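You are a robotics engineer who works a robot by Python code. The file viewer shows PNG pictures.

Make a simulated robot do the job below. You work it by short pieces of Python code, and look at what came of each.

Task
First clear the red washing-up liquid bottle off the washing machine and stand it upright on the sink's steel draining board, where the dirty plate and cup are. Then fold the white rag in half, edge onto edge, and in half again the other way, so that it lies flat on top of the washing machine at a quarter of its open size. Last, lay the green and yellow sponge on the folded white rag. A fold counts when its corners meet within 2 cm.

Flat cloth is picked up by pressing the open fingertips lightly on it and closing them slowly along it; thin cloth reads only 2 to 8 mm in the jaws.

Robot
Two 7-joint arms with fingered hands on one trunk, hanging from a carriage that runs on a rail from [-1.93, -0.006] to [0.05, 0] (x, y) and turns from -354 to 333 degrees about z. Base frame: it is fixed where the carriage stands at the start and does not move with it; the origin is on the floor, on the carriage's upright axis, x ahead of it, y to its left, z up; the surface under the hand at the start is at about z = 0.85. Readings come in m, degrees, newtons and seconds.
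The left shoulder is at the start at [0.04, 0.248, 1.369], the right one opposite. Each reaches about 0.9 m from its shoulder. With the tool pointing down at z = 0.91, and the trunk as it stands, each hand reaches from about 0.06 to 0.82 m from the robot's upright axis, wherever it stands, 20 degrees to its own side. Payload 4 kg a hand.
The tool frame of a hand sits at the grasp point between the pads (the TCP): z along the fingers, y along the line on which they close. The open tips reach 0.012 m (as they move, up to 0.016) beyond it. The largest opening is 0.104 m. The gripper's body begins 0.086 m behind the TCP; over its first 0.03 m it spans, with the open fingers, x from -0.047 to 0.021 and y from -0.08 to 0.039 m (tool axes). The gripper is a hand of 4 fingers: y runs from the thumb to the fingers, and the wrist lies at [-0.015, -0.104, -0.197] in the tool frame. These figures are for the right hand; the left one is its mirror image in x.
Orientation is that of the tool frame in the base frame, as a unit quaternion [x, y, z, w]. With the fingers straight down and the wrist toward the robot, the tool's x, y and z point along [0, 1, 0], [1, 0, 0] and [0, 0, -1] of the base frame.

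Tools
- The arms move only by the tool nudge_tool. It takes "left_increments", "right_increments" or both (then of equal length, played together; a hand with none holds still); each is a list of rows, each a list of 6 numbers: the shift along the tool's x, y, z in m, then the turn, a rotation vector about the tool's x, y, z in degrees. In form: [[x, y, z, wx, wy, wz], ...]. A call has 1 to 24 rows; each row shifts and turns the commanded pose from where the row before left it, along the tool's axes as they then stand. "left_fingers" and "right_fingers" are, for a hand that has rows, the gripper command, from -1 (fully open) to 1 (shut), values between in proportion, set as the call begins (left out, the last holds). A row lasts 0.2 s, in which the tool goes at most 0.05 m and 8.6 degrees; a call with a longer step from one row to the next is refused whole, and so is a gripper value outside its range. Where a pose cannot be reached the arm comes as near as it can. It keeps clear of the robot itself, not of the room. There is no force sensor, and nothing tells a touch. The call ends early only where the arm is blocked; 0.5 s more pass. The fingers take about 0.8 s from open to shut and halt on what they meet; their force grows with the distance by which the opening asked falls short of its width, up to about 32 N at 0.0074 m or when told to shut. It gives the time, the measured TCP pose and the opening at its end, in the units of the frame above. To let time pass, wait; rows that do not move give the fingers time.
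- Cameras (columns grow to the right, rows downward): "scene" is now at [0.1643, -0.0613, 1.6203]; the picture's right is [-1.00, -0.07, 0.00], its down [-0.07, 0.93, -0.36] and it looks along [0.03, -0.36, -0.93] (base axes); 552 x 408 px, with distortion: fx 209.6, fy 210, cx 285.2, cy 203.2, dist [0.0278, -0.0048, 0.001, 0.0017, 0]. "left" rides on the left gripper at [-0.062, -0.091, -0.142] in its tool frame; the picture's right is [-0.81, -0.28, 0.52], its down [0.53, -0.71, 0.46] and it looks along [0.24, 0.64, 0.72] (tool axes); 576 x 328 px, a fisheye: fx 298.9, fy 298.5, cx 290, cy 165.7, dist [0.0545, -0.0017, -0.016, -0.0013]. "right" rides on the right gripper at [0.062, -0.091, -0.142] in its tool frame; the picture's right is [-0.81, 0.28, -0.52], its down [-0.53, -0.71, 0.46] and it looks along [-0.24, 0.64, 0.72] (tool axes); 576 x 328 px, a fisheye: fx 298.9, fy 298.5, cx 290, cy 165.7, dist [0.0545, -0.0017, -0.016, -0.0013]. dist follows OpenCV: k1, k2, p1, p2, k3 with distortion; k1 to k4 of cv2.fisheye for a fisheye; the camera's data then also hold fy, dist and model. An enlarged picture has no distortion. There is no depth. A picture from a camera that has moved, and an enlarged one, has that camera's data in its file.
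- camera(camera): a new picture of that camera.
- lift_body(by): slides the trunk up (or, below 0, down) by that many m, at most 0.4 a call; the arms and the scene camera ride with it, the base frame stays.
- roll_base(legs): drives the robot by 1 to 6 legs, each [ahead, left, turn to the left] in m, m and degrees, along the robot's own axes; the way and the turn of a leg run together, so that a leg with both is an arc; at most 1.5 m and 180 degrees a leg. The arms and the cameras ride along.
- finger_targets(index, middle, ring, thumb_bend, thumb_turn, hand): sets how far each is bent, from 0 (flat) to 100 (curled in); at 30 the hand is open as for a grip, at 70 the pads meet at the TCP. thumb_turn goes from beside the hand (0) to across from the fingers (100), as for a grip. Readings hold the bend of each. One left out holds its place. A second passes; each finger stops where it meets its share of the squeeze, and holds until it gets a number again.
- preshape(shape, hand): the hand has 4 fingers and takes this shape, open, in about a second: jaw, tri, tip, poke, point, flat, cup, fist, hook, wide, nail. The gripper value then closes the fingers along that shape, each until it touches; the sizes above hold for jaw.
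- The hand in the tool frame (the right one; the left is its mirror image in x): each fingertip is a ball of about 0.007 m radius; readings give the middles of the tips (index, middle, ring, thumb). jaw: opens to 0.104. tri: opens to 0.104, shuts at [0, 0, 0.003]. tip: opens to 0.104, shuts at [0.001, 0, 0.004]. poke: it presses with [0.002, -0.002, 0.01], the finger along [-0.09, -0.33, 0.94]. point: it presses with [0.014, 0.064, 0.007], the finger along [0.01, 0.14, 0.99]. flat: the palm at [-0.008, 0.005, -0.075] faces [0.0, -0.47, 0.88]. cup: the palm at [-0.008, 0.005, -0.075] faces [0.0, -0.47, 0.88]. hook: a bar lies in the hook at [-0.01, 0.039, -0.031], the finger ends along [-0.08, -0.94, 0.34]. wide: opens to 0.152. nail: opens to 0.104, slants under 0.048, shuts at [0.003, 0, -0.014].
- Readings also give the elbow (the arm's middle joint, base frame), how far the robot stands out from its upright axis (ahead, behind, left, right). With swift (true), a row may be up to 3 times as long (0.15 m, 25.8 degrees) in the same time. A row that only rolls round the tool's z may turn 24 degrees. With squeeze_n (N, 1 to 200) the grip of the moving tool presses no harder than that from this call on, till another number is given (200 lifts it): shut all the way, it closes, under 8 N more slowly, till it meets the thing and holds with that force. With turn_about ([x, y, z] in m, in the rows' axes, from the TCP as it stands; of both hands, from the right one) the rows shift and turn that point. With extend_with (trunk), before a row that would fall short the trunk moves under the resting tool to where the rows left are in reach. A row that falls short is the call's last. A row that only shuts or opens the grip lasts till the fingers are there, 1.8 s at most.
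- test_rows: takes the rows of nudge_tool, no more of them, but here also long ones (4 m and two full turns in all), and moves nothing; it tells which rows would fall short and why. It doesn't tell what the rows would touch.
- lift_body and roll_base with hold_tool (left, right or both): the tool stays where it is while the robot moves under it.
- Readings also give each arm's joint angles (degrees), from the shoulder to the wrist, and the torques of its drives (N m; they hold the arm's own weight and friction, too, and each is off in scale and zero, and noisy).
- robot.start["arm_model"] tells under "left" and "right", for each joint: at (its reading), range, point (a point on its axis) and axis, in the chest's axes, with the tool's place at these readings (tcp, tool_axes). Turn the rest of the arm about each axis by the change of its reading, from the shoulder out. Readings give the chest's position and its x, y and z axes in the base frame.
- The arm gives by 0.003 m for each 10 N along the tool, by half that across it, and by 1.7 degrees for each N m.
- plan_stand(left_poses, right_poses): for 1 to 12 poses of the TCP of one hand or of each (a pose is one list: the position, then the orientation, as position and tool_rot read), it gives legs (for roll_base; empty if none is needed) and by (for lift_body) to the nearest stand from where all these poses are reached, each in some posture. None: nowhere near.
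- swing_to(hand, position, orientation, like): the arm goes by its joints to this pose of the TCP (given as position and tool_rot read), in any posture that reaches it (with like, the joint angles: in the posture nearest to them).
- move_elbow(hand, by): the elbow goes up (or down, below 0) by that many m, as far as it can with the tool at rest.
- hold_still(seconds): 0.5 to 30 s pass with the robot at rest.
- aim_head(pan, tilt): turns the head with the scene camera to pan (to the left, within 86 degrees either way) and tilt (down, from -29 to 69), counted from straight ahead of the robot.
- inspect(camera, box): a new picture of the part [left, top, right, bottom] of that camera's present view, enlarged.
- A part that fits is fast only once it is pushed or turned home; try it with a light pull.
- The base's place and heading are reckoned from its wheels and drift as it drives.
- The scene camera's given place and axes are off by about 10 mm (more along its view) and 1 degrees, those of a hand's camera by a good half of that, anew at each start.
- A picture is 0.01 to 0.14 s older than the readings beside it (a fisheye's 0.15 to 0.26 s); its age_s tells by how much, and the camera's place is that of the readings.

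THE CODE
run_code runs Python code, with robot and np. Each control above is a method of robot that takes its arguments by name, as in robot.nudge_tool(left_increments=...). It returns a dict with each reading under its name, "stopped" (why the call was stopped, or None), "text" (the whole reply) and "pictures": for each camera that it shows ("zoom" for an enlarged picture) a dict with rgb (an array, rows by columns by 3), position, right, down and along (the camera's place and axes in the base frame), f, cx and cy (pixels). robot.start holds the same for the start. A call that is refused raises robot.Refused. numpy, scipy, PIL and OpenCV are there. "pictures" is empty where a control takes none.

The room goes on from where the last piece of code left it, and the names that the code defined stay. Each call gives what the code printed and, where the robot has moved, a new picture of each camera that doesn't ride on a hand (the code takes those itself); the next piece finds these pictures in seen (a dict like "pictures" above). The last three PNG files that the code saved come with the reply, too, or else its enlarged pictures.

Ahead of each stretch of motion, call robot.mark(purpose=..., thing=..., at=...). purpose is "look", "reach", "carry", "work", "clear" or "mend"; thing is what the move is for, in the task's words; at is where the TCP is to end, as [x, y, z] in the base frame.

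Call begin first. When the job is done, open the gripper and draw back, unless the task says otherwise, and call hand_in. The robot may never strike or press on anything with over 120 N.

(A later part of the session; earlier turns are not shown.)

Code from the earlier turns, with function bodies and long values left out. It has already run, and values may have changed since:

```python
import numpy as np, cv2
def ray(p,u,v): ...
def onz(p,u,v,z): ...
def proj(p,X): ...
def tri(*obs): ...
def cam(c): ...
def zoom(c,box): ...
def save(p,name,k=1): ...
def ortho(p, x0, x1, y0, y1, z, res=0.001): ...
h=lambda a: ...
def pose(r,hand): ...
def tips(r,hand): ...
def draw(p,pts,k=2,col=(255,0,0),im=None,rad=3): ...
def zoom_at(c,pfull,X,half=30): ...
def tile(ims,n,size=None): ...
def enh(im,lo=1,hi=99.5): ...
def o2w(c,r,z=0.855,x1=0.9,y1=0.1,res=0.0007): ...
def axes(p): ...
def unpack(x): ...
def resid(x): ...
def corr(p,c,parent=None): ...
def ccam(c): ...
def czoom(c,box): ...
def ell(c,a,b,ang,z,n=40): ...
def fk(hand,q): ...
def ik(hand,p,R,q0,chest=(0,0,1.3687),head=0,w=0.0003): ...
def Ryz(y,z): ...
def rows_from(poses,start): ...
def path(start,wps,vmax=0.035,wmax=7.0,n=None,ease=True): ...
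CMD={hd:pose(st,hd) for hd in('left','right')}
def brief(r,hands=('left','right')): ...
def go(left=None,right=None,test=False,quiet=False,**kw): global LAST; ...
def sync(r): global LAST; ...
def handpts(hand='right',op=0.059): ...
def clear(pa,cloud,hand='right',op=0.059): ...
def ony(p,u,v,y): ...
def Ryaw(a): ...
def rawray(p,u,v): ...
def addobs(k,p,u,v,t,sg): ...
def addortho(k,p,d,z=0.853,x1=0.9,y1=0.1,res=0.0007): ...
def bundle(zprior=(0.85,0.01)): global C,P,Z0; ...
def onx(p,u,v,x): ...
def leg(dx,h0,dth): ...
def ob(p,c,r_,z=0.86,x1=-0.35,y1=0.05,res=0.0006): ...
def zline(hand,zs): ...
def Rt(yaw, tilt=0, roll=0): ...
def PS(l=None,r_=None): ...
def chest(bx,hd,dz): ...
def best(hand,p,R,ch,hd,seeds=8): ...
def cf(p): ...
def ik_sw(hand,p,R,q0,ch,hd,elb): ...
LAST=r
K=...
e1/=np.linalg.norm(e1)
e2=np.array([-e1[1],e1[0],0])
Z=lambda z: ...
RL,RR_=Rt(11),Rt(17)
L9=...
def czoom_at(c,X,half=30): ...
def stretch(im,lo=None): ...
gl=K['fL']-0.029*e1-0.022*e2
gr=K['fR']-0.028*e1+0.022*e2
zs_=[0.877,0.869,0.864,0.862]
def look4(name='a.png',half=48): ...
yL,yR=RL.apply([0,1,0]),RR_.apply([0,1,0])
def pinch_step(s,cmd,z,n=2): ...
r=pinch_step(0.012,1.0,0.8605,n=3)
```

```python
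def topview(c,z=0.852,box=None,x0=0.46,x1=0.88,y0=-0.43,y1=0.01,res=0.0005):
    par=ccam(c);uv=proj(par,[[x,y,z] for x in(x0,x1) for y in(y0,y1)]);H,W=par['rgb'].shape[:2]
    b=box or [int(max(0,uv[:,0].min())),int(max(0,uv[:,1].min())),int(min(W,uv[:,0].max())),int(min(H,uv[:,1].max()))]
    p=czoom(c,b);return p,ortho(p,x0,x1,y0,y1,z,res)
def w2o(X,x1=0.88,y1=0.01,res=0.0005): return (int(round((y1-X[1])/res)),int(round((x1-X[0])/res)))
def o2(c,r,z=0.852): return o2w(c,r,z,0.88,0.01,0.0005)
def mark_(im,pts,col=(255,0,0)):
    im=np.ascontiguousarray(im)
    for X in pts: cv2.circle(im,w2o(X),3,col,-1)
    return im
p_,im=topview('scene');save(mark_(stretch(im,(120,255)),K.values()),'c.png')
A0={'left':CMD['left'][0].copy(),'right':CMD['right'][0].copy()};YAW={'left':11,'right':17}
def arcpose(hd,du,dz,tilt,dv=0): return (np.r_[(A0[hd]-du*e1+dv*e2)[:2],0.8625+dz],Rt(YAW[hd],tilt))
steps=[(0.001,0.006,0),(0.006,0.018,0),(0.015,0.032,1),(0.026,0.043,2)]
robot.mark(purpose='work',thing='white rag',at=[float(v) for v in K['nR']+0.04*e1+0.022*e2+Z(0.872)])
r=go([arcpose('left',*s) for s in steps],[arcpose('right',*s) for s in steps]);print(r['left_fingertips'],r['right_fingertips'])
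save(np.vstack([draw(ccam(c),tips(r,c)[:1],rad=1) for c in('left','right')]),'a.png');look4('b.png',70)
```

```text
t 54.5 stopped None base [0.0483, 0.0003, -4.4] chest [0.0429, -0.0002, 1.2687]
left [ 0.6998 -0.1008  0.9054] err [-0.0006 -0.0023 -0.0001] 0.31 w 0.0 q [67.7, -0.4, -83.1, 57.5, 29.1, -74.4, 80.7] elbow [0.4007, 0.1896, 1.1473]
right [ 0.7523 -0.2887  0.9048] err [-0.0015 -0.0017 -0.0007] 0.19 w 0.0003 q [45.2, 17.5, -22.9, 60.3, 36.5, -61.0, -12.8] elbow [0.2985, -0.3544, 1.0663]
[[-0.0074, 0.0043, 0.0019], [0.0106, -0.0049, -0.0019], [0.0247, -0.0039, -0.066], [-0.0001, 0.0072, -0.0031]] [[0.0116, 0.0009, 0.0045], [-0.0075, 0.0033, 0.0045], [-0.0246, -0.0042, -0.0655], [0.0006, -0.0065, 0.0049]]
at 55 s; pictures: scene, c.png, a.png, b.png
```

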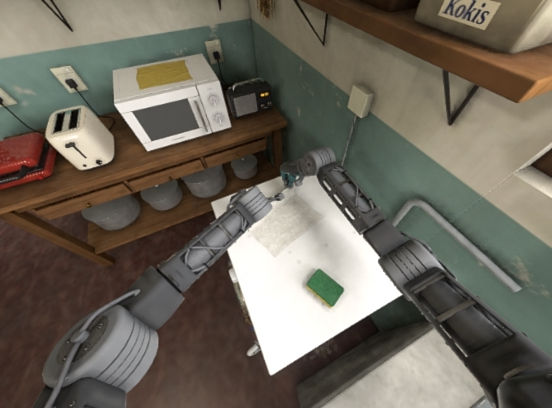

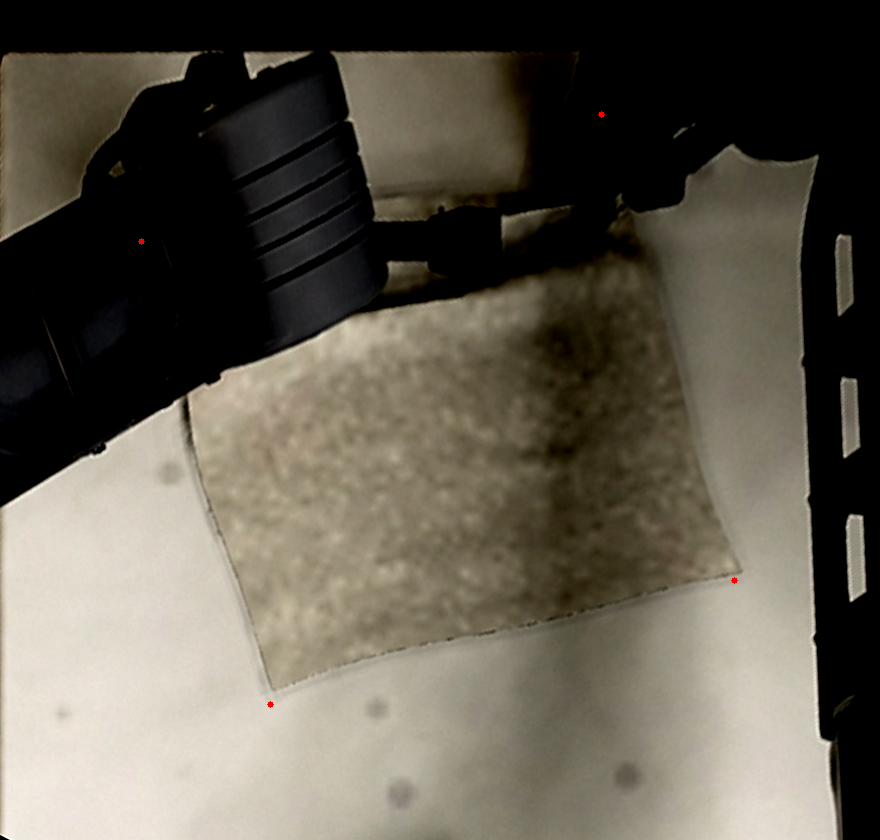

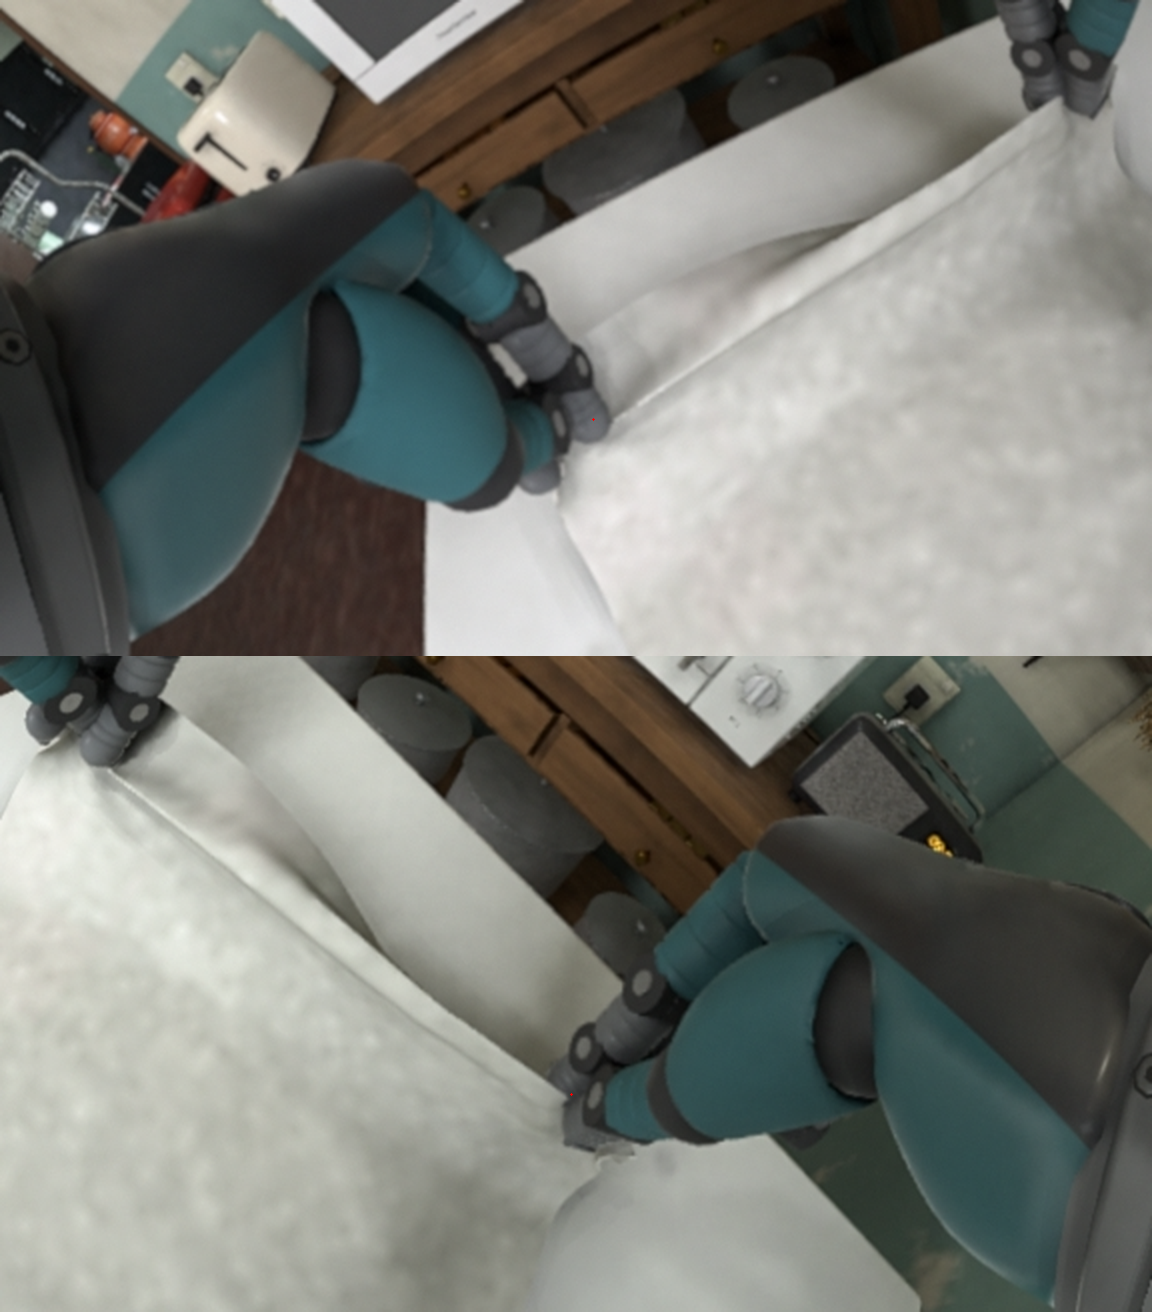

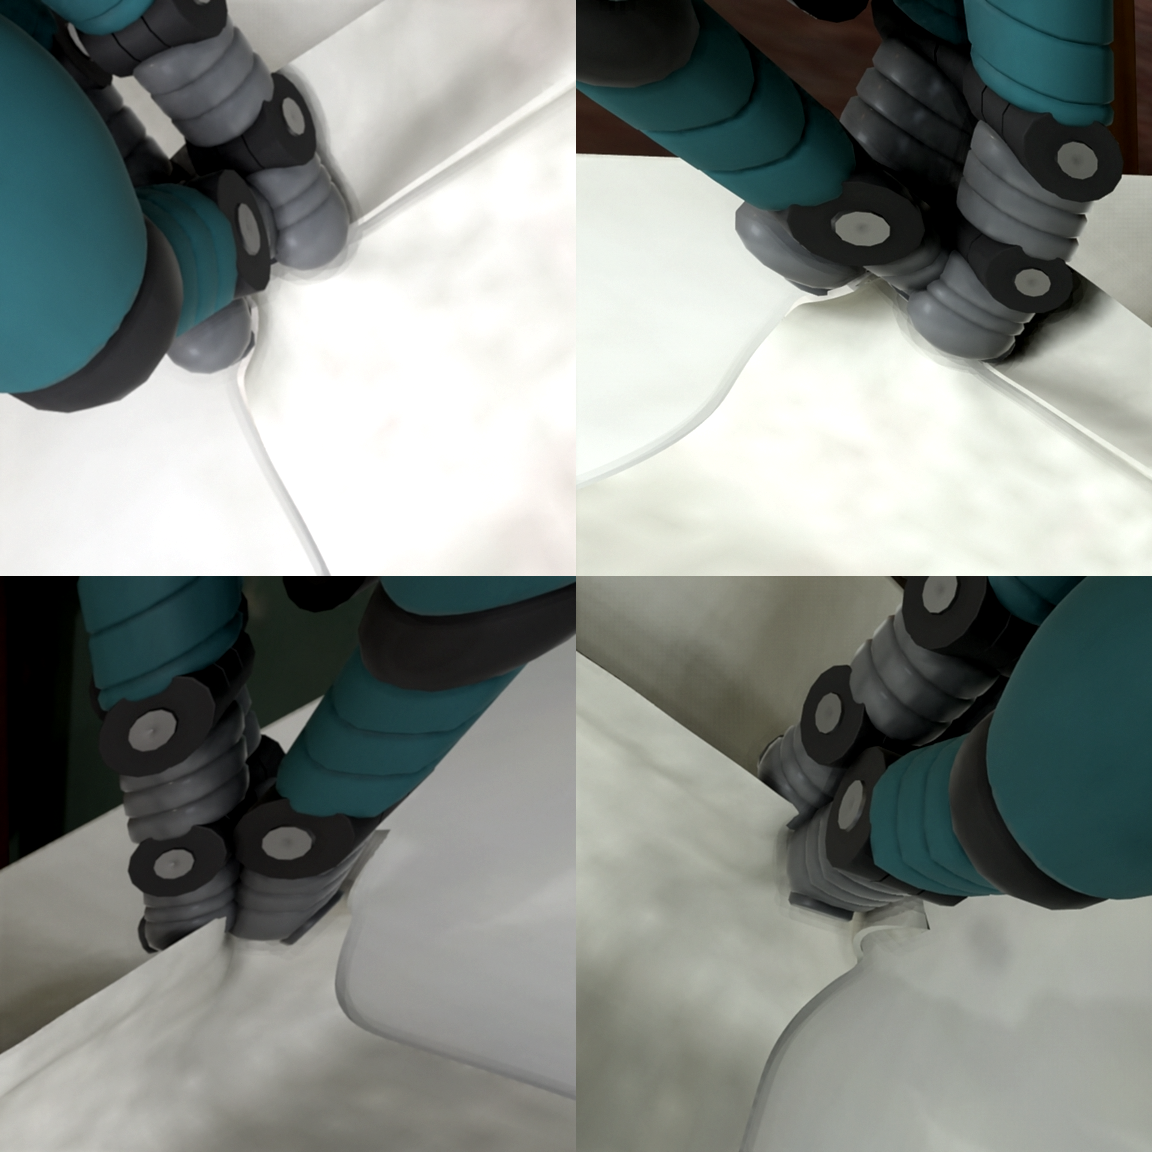

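```python
K['nL']=np.array([0.535,-0.1235,0]);K['nR']=np.array([0.5945,-0.358,0])
steps=[(0.036,0.050,4),(0.052,0.058,7),(0.072,0.062,10),(0.093,0.059,13),(0.112,0.050,16),(0.127,0.039,19),(0.137,0.028,21),(0.142,0.021,22)]
pL=[arcpose('left',*s,dv=-0.001*(i+1)/8) for i,s in enumerate(steps)];pR=[arcpose('right',*s,dv=-0.002*(i+1)/8) for i,s in enumerate(steps)]
t=go(pL,pR,test=True)
if 'fall short' not in t['text']:
    r=go(pL,pR);print(r['left_fingertips'],r['right_fingertips'])
    save(np.vstack([draw(ccam(c),[K['nL']+Z(.852),K['nR']+Z(.852)],rad=2) for c in('left','right')]),'a.png')
    p_,im=topview('scene');save(mark_(stretch(im,(80,255)),K.values()),'c.png')
```

```text
every row is in reach
left fingertips at the last pose, as now bent (base frame): [[0.595, -0.139, 0.883], [0.582, -0.123, 0.883], [0.556, -0.113, 0.943], [0.595, -0.131, 0.889]]
right fingertips at the last pose, as now bent (base frame): [[0.64, -0.308, 0.879], [0.648, -0.326, 0.879], [0.621, -0.352, 0.942], [0.637, -0.32, 0.876]]
t 56.8 stopped None base [0.0483, 0.0002, -4.4] chest [0.043, -0.0001, 1.2686]
left [ 0.5887 -0.1334  0.8844] err [-0.     -0.0034  0.0009] 0.35 w 0.0 q [62.2, -0.5, -98.3, 79.2, 5.7, -92.1, 105.7] elbow [0.3856, 0.188, 1.1127]
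right [ 0.6408 -0.3184  0.8815] err [-0.0017  0.0011 -0.002 ] 0.19 w 0.0003 q [10.1, 30.2, -10.8, 95.3, 44.0, -40.8, -14.1] elbow [0.1304, -0.4138, 0.9958]
[[-0.0077, 0.0031, 0.0029], [0.0106, -0.0049, -0.0019], [0.0247, -0.0039, -0.066], [-0.0001, 0.0072, -0.0031]] [[0.0116, 0.0009, 0.0045], [-0.0075, 0.0033, 0.0045], [-0.0246, -0.0042, -0.0655], [0.0006, -0.0065, 0.0049]]
at 57 s; pictures: scene, a.png, c.png
```

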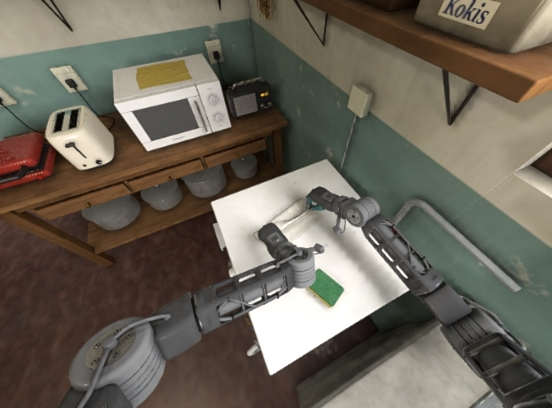

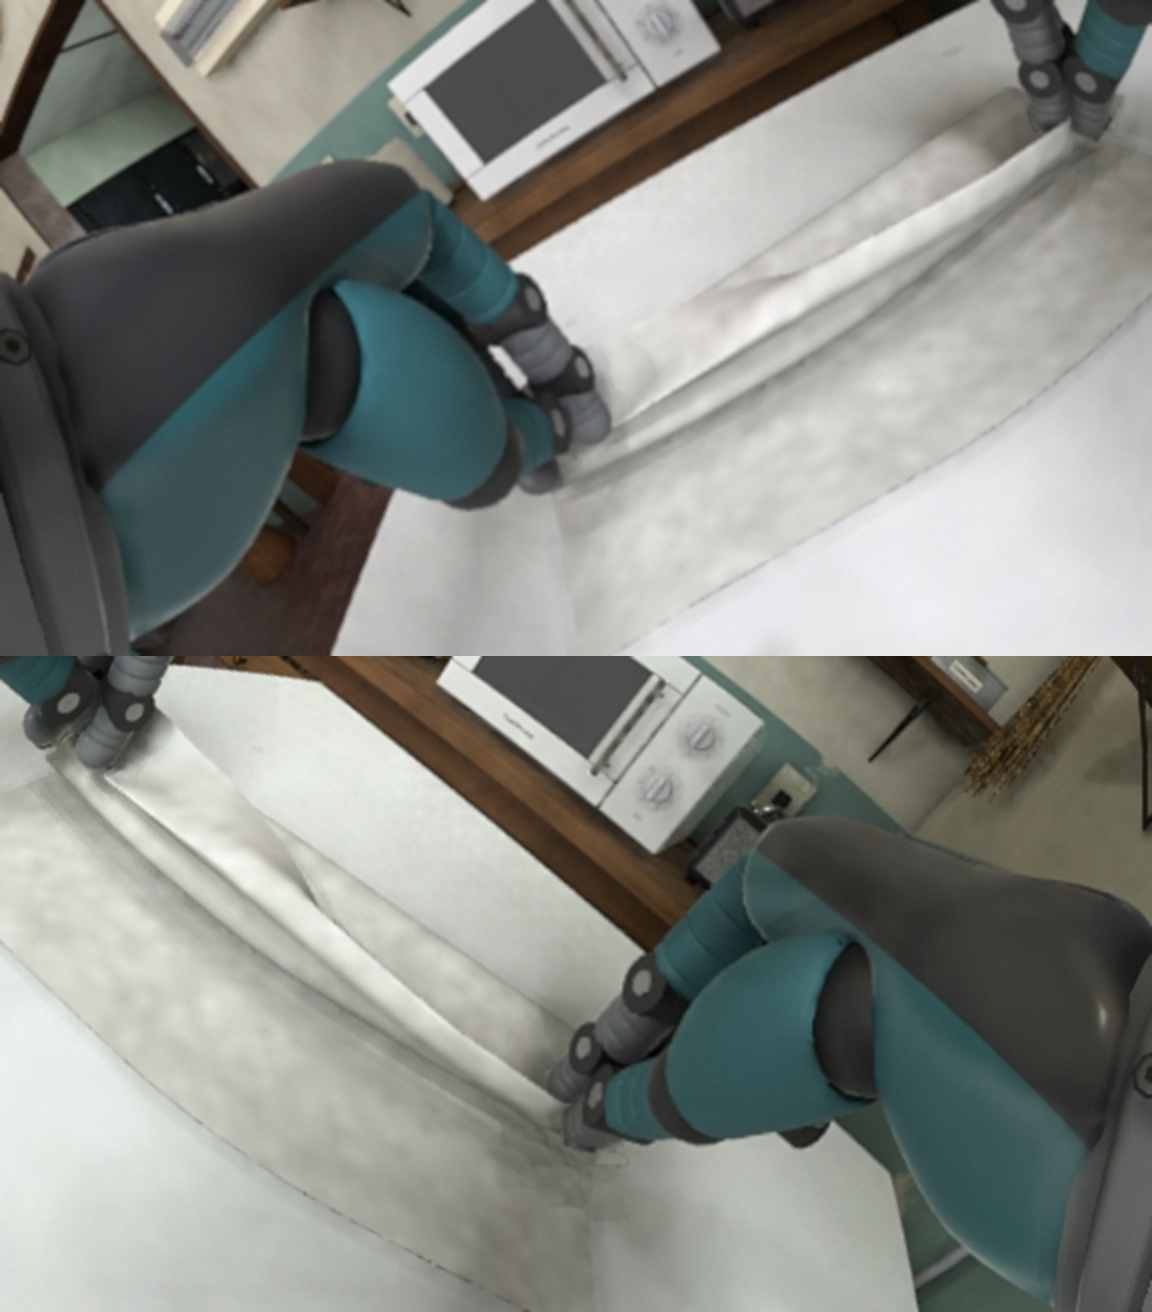

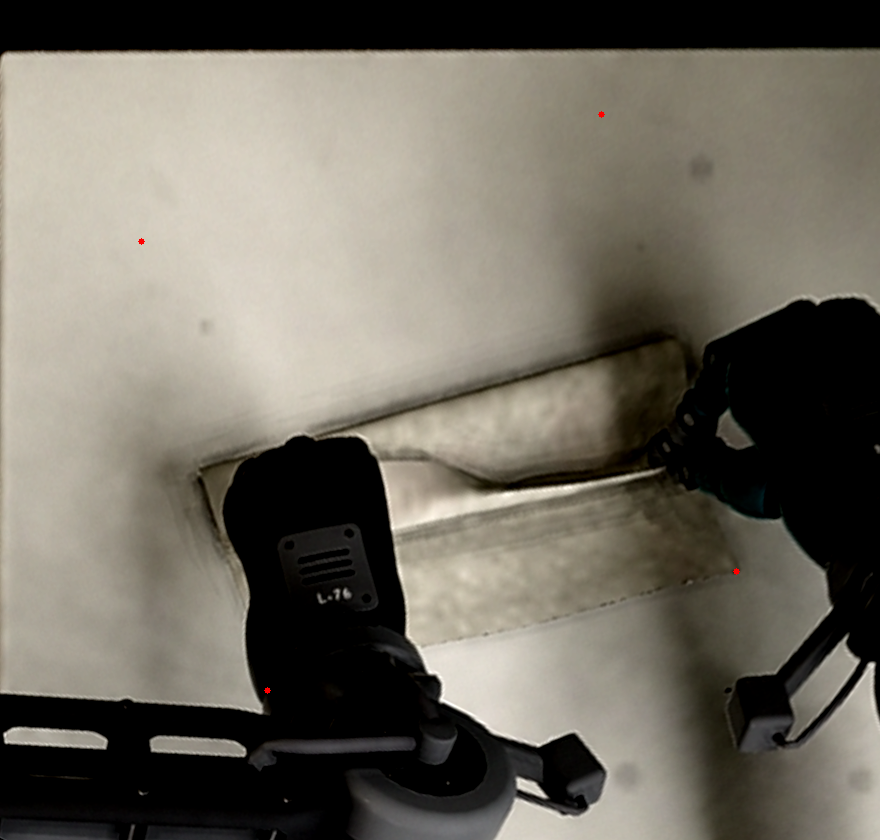

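```python
pL=[arcpose('left',du,dz,22,dv=0.0) for du,dz in[(0.145,0.015),(0.147,0.009)]];pR=[arcpose('right',du,dz,22,dv=-0.002) for du,dz in[(0.148,0.015),(0.153,0.009)]]
r=go(pL,pR,quiet=True)
pL=[arcpose('left',du,dz,22,dv=0.0) for du,dz in[(0.152,0.011),(0.158,0.013),(0.161,0.013)]];pR=[arcpose('right',du,dz,22,dv=-0.002) for du,dz in[(0.158,0.011),(0.164,0.013),(0.167,0.013)]]
r=go(pL,pR,left_fingers=0.35,right_fingers=0.35);print(r['left_fingertips'],r['right_fingertips'])
save(np.vstack([draw(ccam(c),[K['nL']+Z(.852),K['nR']+Z(.852)],rad=2) for c in('left','right')]),'a.png');look4('b.png',80)
p_,im=topview('scene');save(mark_(stretch(im,(80,255)),K.values()),'c.png')
```

```text
t 58.7 stopped None base [0.0483, 0.0002, -4.4] chest [0.0436, 0.0003, 1.2681]
left [ 0.57   -0.1364  0.8747] err [-0.0001 -0.0023 -0.0008] 0.36 w 0.0338 q [61.5, -0.9, -99.8, 80.5, 5.4, -93.9, 107.5] elbow [0.381, 0.1853, 1.1079]
right [ 0.6168 -0.3258  0.8752] err [-0.0015  0.0003 -0.0003] 0.13 w 0.0368 q [5.4, 32.2, -9.0, 98.9, 45.0, -39.8, -14.0] elbow [0.1048, -0.4227, 0.9969]
[[-0.009, 0.0257, 0.0037], [0.009, 0.0241, 0.0035], [0.0255, -0.0076, -0.0543], [0.0004, -0.0242, 0.0028]] [[0.0085, 0.0245, 0.0038], [-0.0092, 0.0247, 0.0025], [-0.0245, -0.0071, -0.0543], [0.0, -0.026, 0.0012]]
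at 59 s; pictures: scene, a.png, b.png, c.png
```

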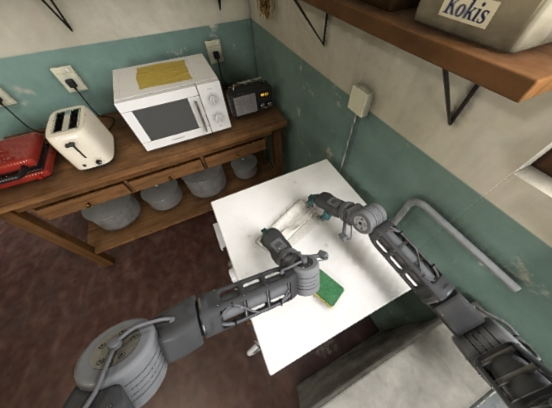

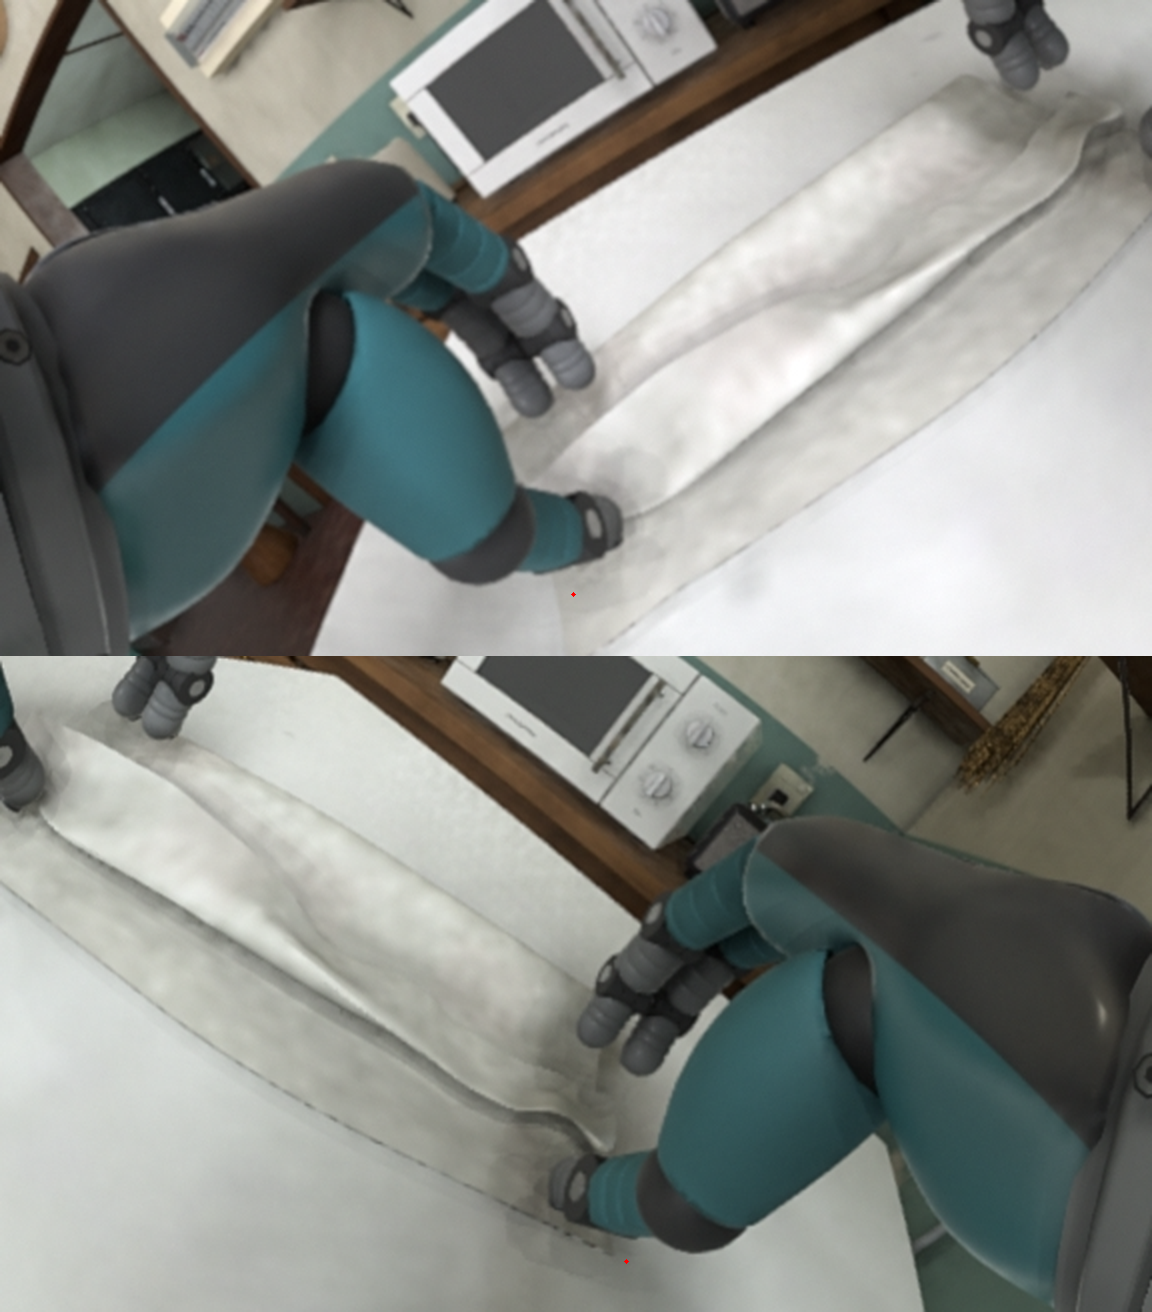

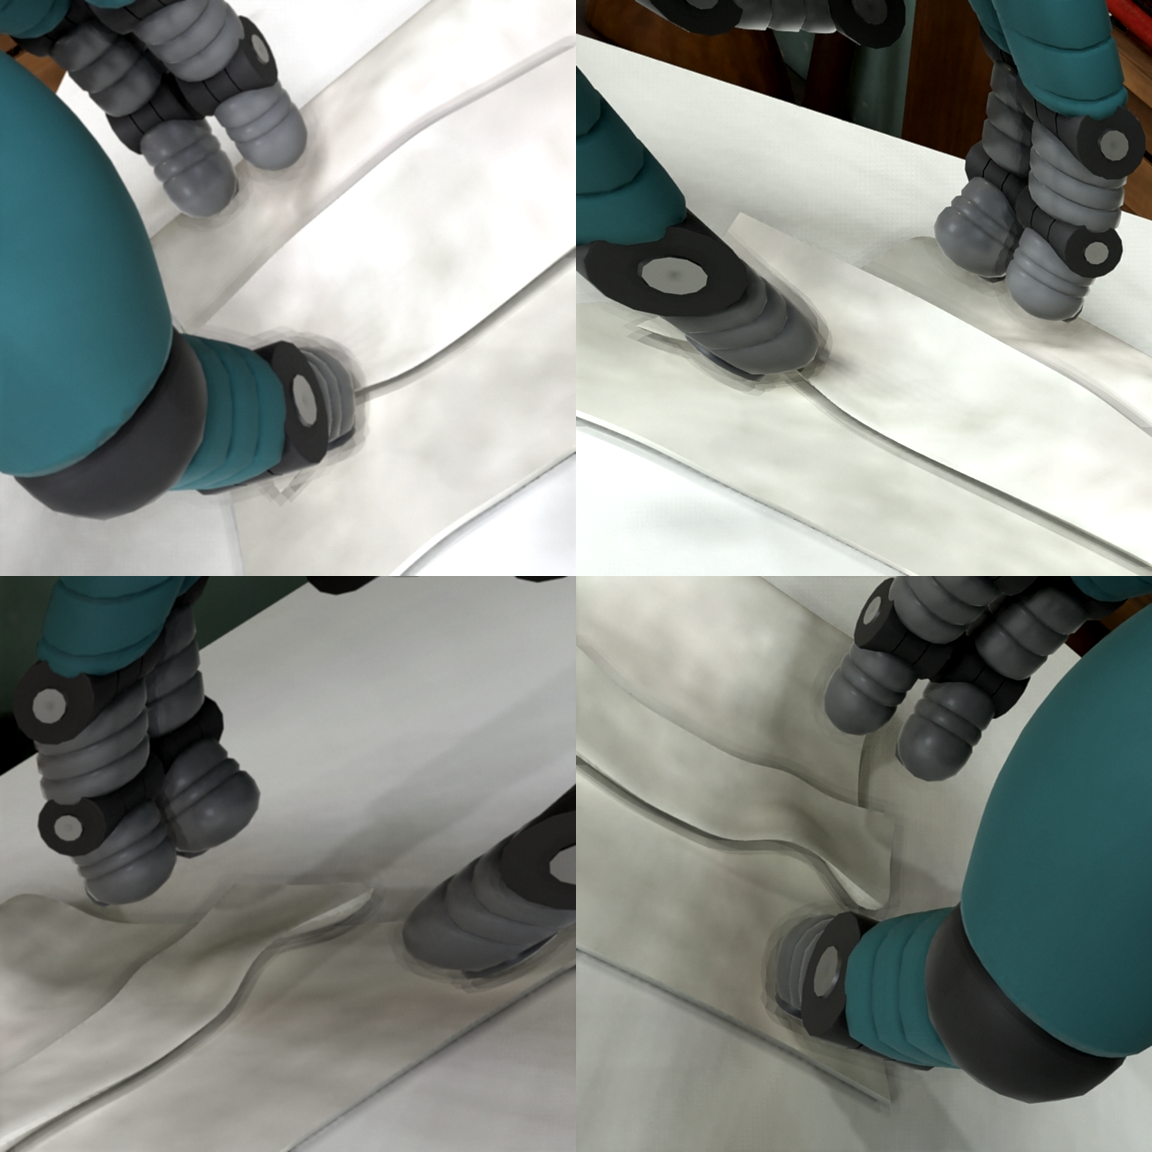

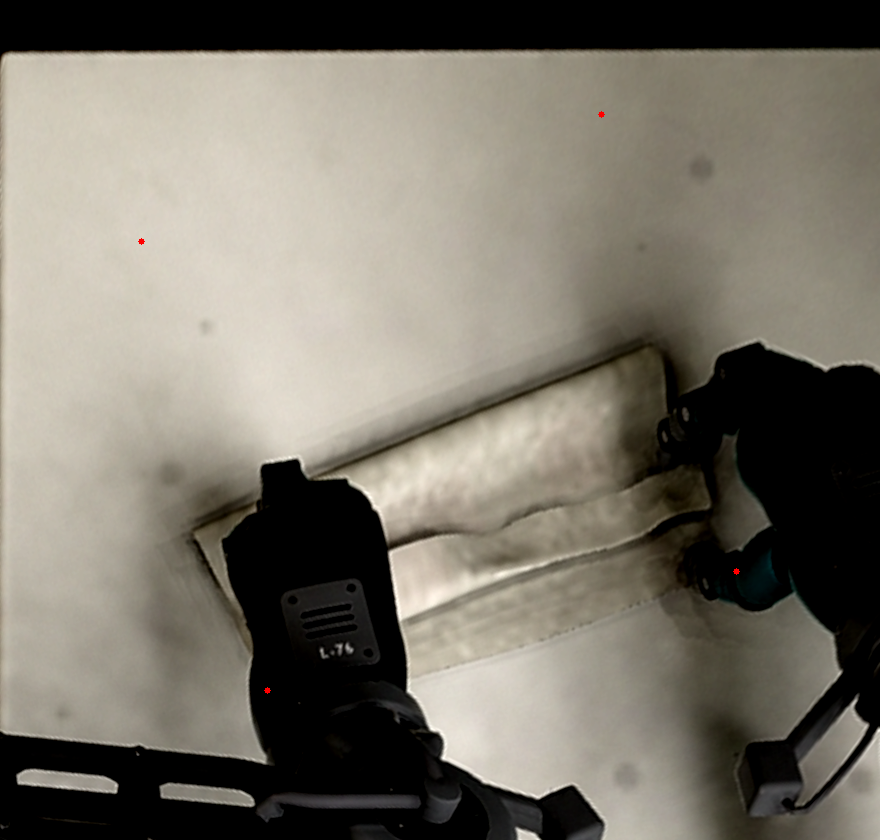

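```python
zLa=czoom('left',[230,20,576,328]);zRa=czoom('right',[0,20,346,328])
def ov(p,z): return stretch(ortho(p,0.48,0.75,-0.40,-0.06,z,0.00033),(90,240))
save(np.vstack([ov(zLa,0.857)]),'a.png');save(ov(zRa,0.857),'b.png')
hR=np.array([0.635,-0.335,0.86]);hL=np.array([0.575,-0.115,0.86])
Q=[czoom_at('left',hL,50),czoom_at('right',hL,40),czoom_at('left',hR,40),czoom_at('right',hR,50)]
save(tile([stretch(q['rgb'],(60,250) if i<2 else (50,190)) for i,q in enumerate(Q)],2,(576,576)),'c.png')
print(tips(LAST,'left'),tips(LAST,'right'),L9['position'],zLa['position'],zRa['position'])
```

```text
[[ 0.5964 -0.1403  0.881 ]
 [ 0.5914 -0.123   0.8806]
 [ 0.538  -0.1165  0.922 ]
 [ 0.549  -0.1402  0.8629]] [[ 0.6374 -0.3106  0.8809]
 [ 0.6423 -0.3276  0.8822]
 [ 0.5982 -0.3571  0.9228]
 [ 0.5942 -0.3327  0.8643]] [ 0.661  -0.1699  1.022 ] [ 0.4513 -0.2198  0.9689] [ 0.471  -0.302   0.9672]
at 59 s; pictures: a.png, b.png, c.png
```

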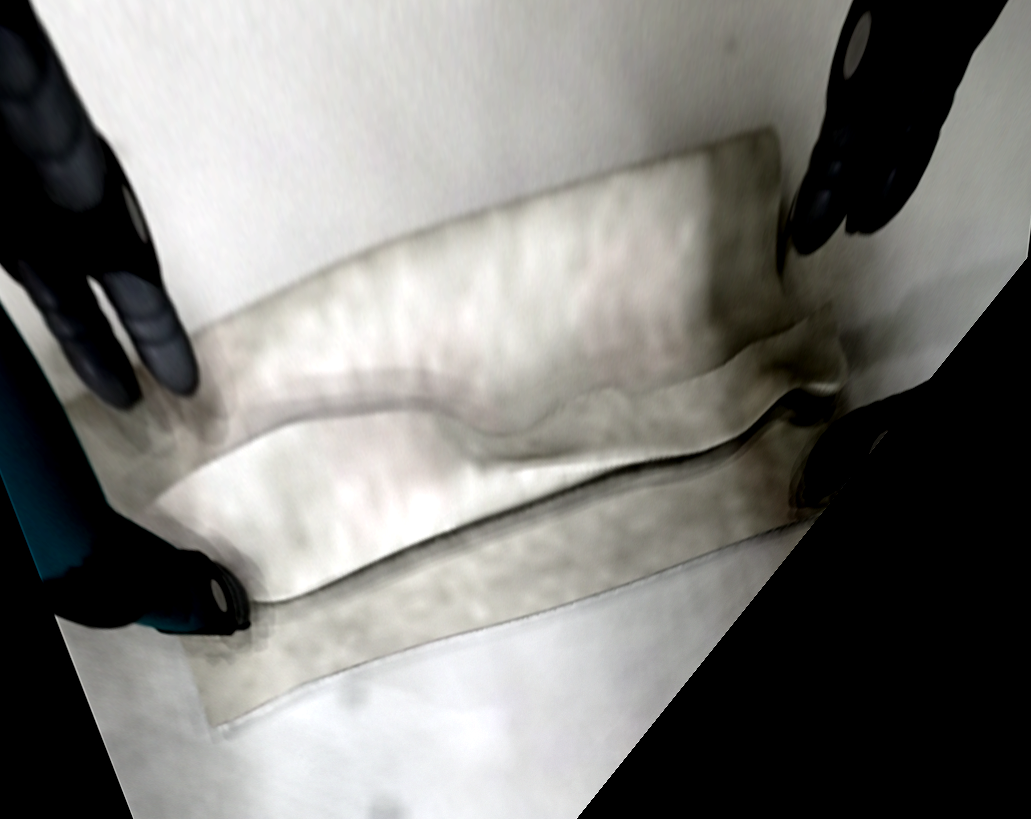

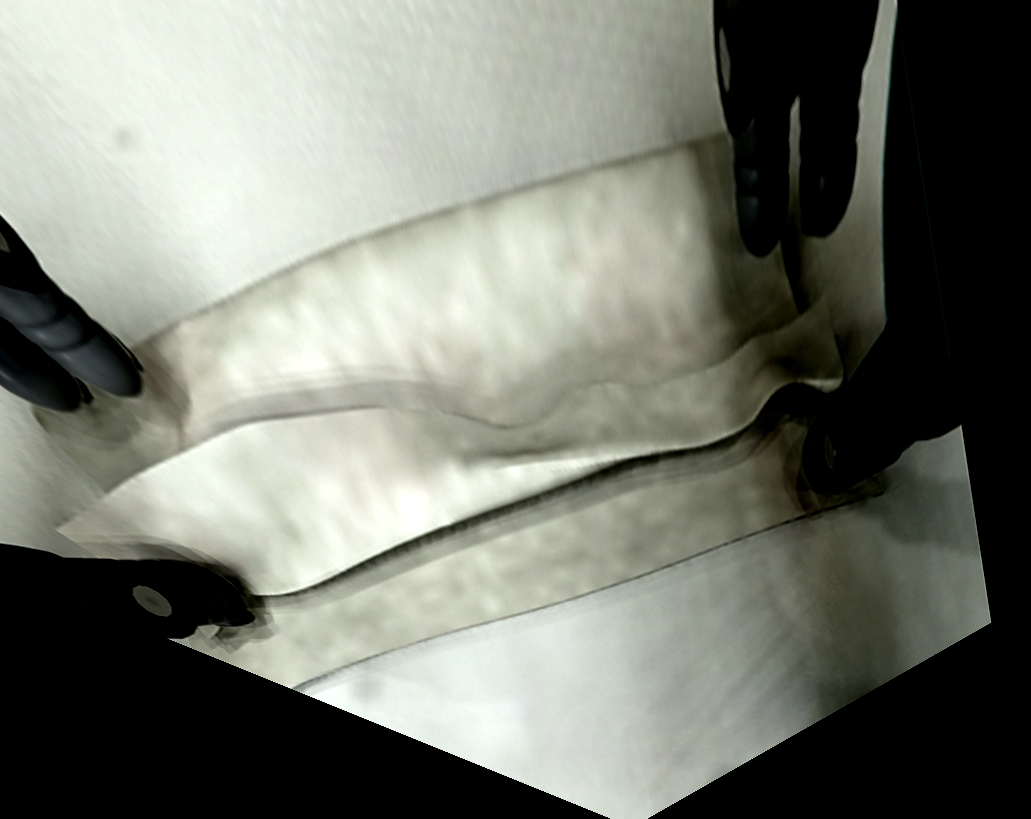

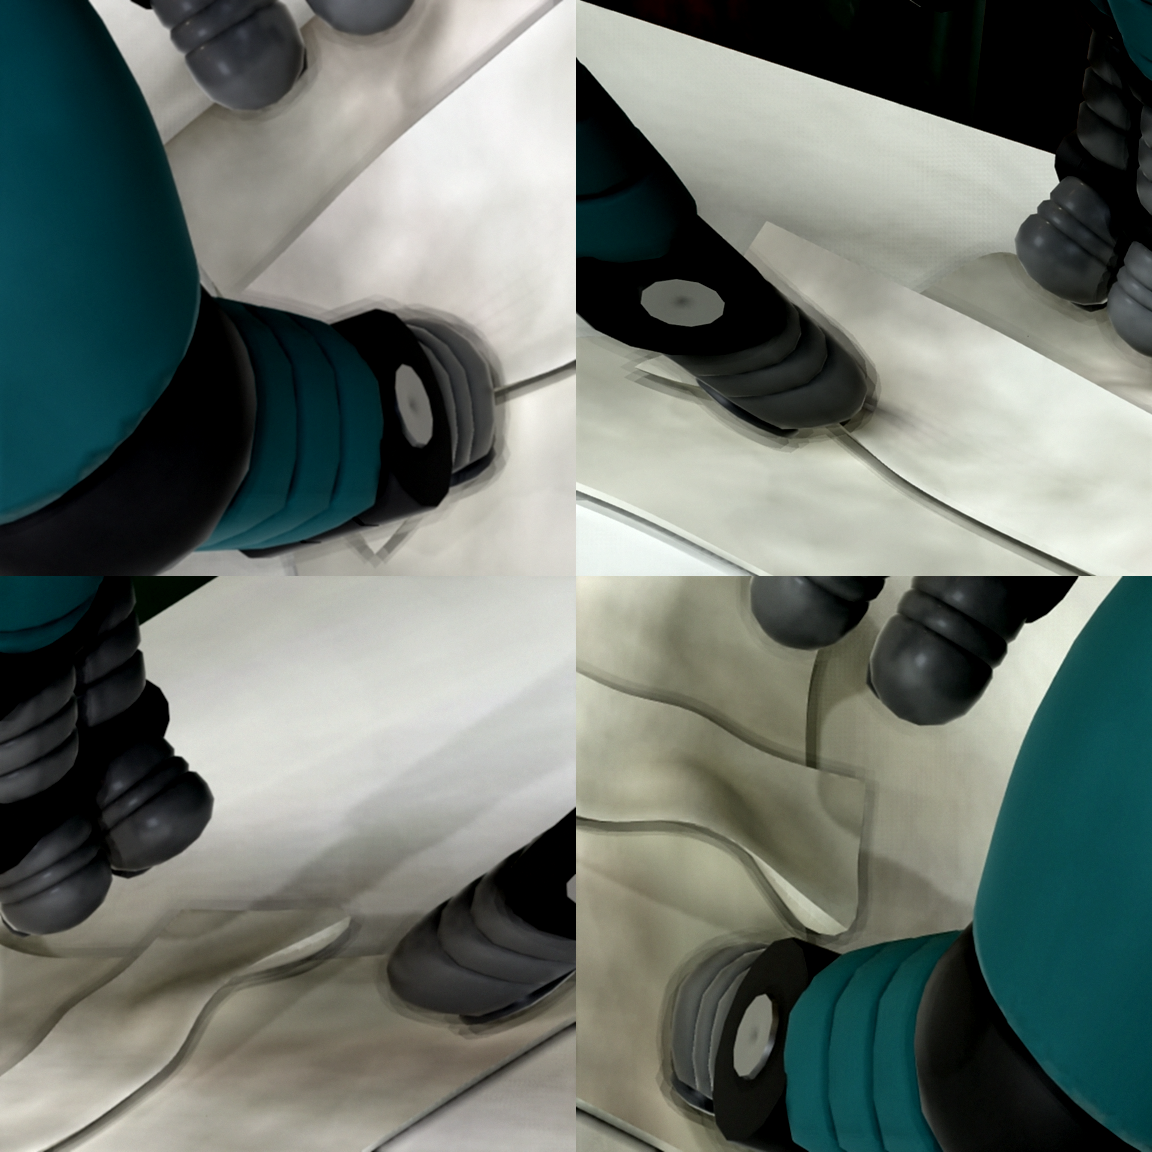

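```python
def uvw(X):
    o=np.array([0.512,-0.132,0]);X=np.array(X);return np.array([(X-o)@e1,(X-o)@e2,X[2]])
print('R hem corner',tri((Q[2],180,333),(Q[3],290,202)))
print('R hem apex end',tri((Q[2],350,342),(Q[3],280,345)))
print('L hem corner',tri((Q[0],222,308),(Q[1],191,222)))
print('L apex end',tri((Q[0],375,553),(Q[1],64,368)))
def oo(p,c,r): 
    u,v=proj(p,o2w(c,r,0.857,0.75,-0.06,0.00033))[0];return (p,u,v)
print('mid dip',tri(oo(zLa,497,434),oo(zRa,505,427)),'bump',tri(oo(zLa,610,385),oo(zRa,607,381)),'left bend',tri(oo(zLa,300,420),oo(zRa,255,422)))
print('nL',onz(*oo(zLa,215,727),0.852),'nR',onz(*oo(zRa,883,493),0.852),'crease R',onz(*oo(zLa,772,128),0.86),'crease L',onz(*oo(zRa,35,408),0.86))
for c,r_ in[(260,600),(400,553),(560,492),(700,450),(790,395)]: print('apex',onz(*oo(zLa,c,r_),0.857))
for c,r_ in[(300,688),(500,622),(700,555)]: print('near edge',onz(*oo(zLa,c,r_),0.852))
```

```text
R hem corner (array([ 0.6471, -0.3312,  0.8602]), [0.0006, 0.0006])
R hem apex end (array([ 0.6236, -0.3382,  0.8582]), [0.0014, 0.0014])
L hem corner (array([ 0.5543, -0.1232,  0.8785]), [0.0004, 0.0004])
L apex end (array([ 0.5399, -0.1271,  0.855 ]), [0.0009, 0.0009])
mid dip (array([ 0.6135, -0.2241,  0.8528]), [0.0005, 0.0005]) bump (array([ 0.6219, -0.2609,  0.8582]), [0.0004, 0.0004]) left bend (array([ 0.5902, -0.1671,  0.8725]), [0.0006, 0.0006])
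nL [ 0.5127 -0.127   0.852 ] nR [ 0.5926 -0.3536  0.852 ] crease R [ 0.7009 -0.3122  0.86  ] crease L [ 0.6114 -0.0779  0.86  ]
apex [ 0.552  -0.1458  0.857 ]
apex [ 0.5675 -0.192   0.857 ]
apex [ 0.5876 -0.2448  0.857 ]
apex [ 0.6015 -0.291   0.857 ]
apex [ 0.6196 -0.3207  0.857 ]
near edge [ 0.5262 -0.1563  0.852 ]
near edge [ 0.5489 -0.2252  0.852 ]
near edge [ 0.572  -0.2942  0.852 ]
at 59 s; pictures: none, as the robot has not moved
```

```python
O=np.array([0.5127,-0.127,0]);a_=np.radians(19.4);E1=np.array([np.cos(a_),np.sin(a_),0]);E2=np.array([-E1[1],E1[0],0])
def W(u,v,z): return O+u*E1+v*E2+Z(z)
def U(X): X=np.array(X);return np.array([(X-O)@E1,(X-O)@E2,X[2]])
FO=np.array([0,0.0247,0.0036]);TO=np.array([0,-0.025,0.0022])
def byF(u,v,z,yaw,tilt): R=Rt(yaw,tilt);return (W(u,v,z)-R.apply(FO),R)
for hd in('left','right'): print(hd,U(CMD[hd][0]+CMD[hd][1].apply(FO)),U(CMD[hd][0]+CMD[hd][1].apply(TO)),[U(t) for t in tips(LAST,hd)])
pL=[byF(u,v,z,11,t) for u,v,z,t in[(0.076,-0.028,0.876,15),(0.077,-0.028,0.871,8),(0.075,-0.028,0.868,2),(0.068,-0.028,0.8665,-4),(0.062,-0.028,0.8655,-8)]]
pR=[byF(u,v,z,17,t) for u,v,z,t in[(0.064,-0.223,0.880,15),(0.072,-0.223,0.877,8),(0.076,-0.223,0.872,2),(0.076,-0.223,0.867,-4),(0.074,-0.223,0.864,-8)]]
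for ps in(pL,pR): print([U(p+R.apply(TO)).round(3) for p,R in ps])
t=go(pL,pR,test=True)
def hemlook():
    save(np.vstack([draw(ccam(c),[W(0,0,.852),W(0,-0.24,.852)],rad=2) for c in('left','right')]),'a.png');look4('b.png',80)
    p_,im=topview('scene');save(mark_(stretch(im,(80,255)),[W(0,0,0),W(0,-0.24,0)]),'c.png')
if 'fall short' not in t['text']:
    robot.mark(purpose='mend',thing='white rag',at=[float(v) for v in pR[-1][0]])
    r=go(pL,pR);hemlook()
```

```text
left [ 0.0758 -0.0293  0.8814] [ 0.0297 -0.0225  0.8641] [array([ 0.0746, -0.0404,  0.881 ]), array([ 0.0756, -0.0224,  0.8806]), array([0.0273, 0.0015, 0.922 ]), array([ 0.0299, -0.0245,  0.8629])]
right [ 0.0577 -0.2239  0.8814] [ 0.0112 -0.2219  0.8641] [array([ 0.0566, -0.2146,  0.8809]), array([ 0.0556, -0.2322,  0.8822]), array([ 0.0042, -0.2455,  0.9228]), array([ 0.0085, -0.2211,  0.8643])]
[array([ 0.028, -0.021,  0.864]), array([ 0.028, -0.021,  0.865]), array([ 0.026, -0.021,  0.868]), array([ 0.019, -0.021,  0.871]), array([ 0.014, -0.021,  0.874])]
[array([ 0.016, -0.221,  0.868]), array([ 0.023, -0.221,  0.871]), array([ 0.026, -0.221,  0.872]), array([ 0.027, -0.221,  0.872]), array([ 0.025, -0.221,  0.872])]
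every row is in reach
left fingertips at the last pose, as now bent (base frame): [[0.581, -0.142, 0.865], [0.578, -0.126, 0.865], [0.553, -0.114, 0.928], [0.532, -0.144, 0.873]]
right fingertips at the last pose, as now bent (base frame): [[0.652, -0.304, 0.863], [0.658, -0.321, 0.863], [0.64, -0.343, 0.926], [0.608, -0.327, 0.871]]
t 60.3 stopped None base [0.0483, 0.0003, -4.5] chest [0.0427, 0.0002, 1.2674]
left [ 0.5569 -0.1385  0.8708] err [-0.0001 -0.0011 -0.0017] 0.33 w 0.0338 q [60.6, 1.3, -84.4, 76.4, 31.3, -87.7, 90.7] elbow [0.3863, 0.1998, 1.11]
right [ 0.6312 -0.3205  0.8703] err [-0.0025 -0.0007 -0.0007] 0.32 w 0.0337 q [28.9, 28.5, -21.1, 83.9, 38.3, -73.5, -6.0] elbow [0.218, -0.41, 1.0272]
at 60 s; pictures: scene, a.png, b.png, c.png
```

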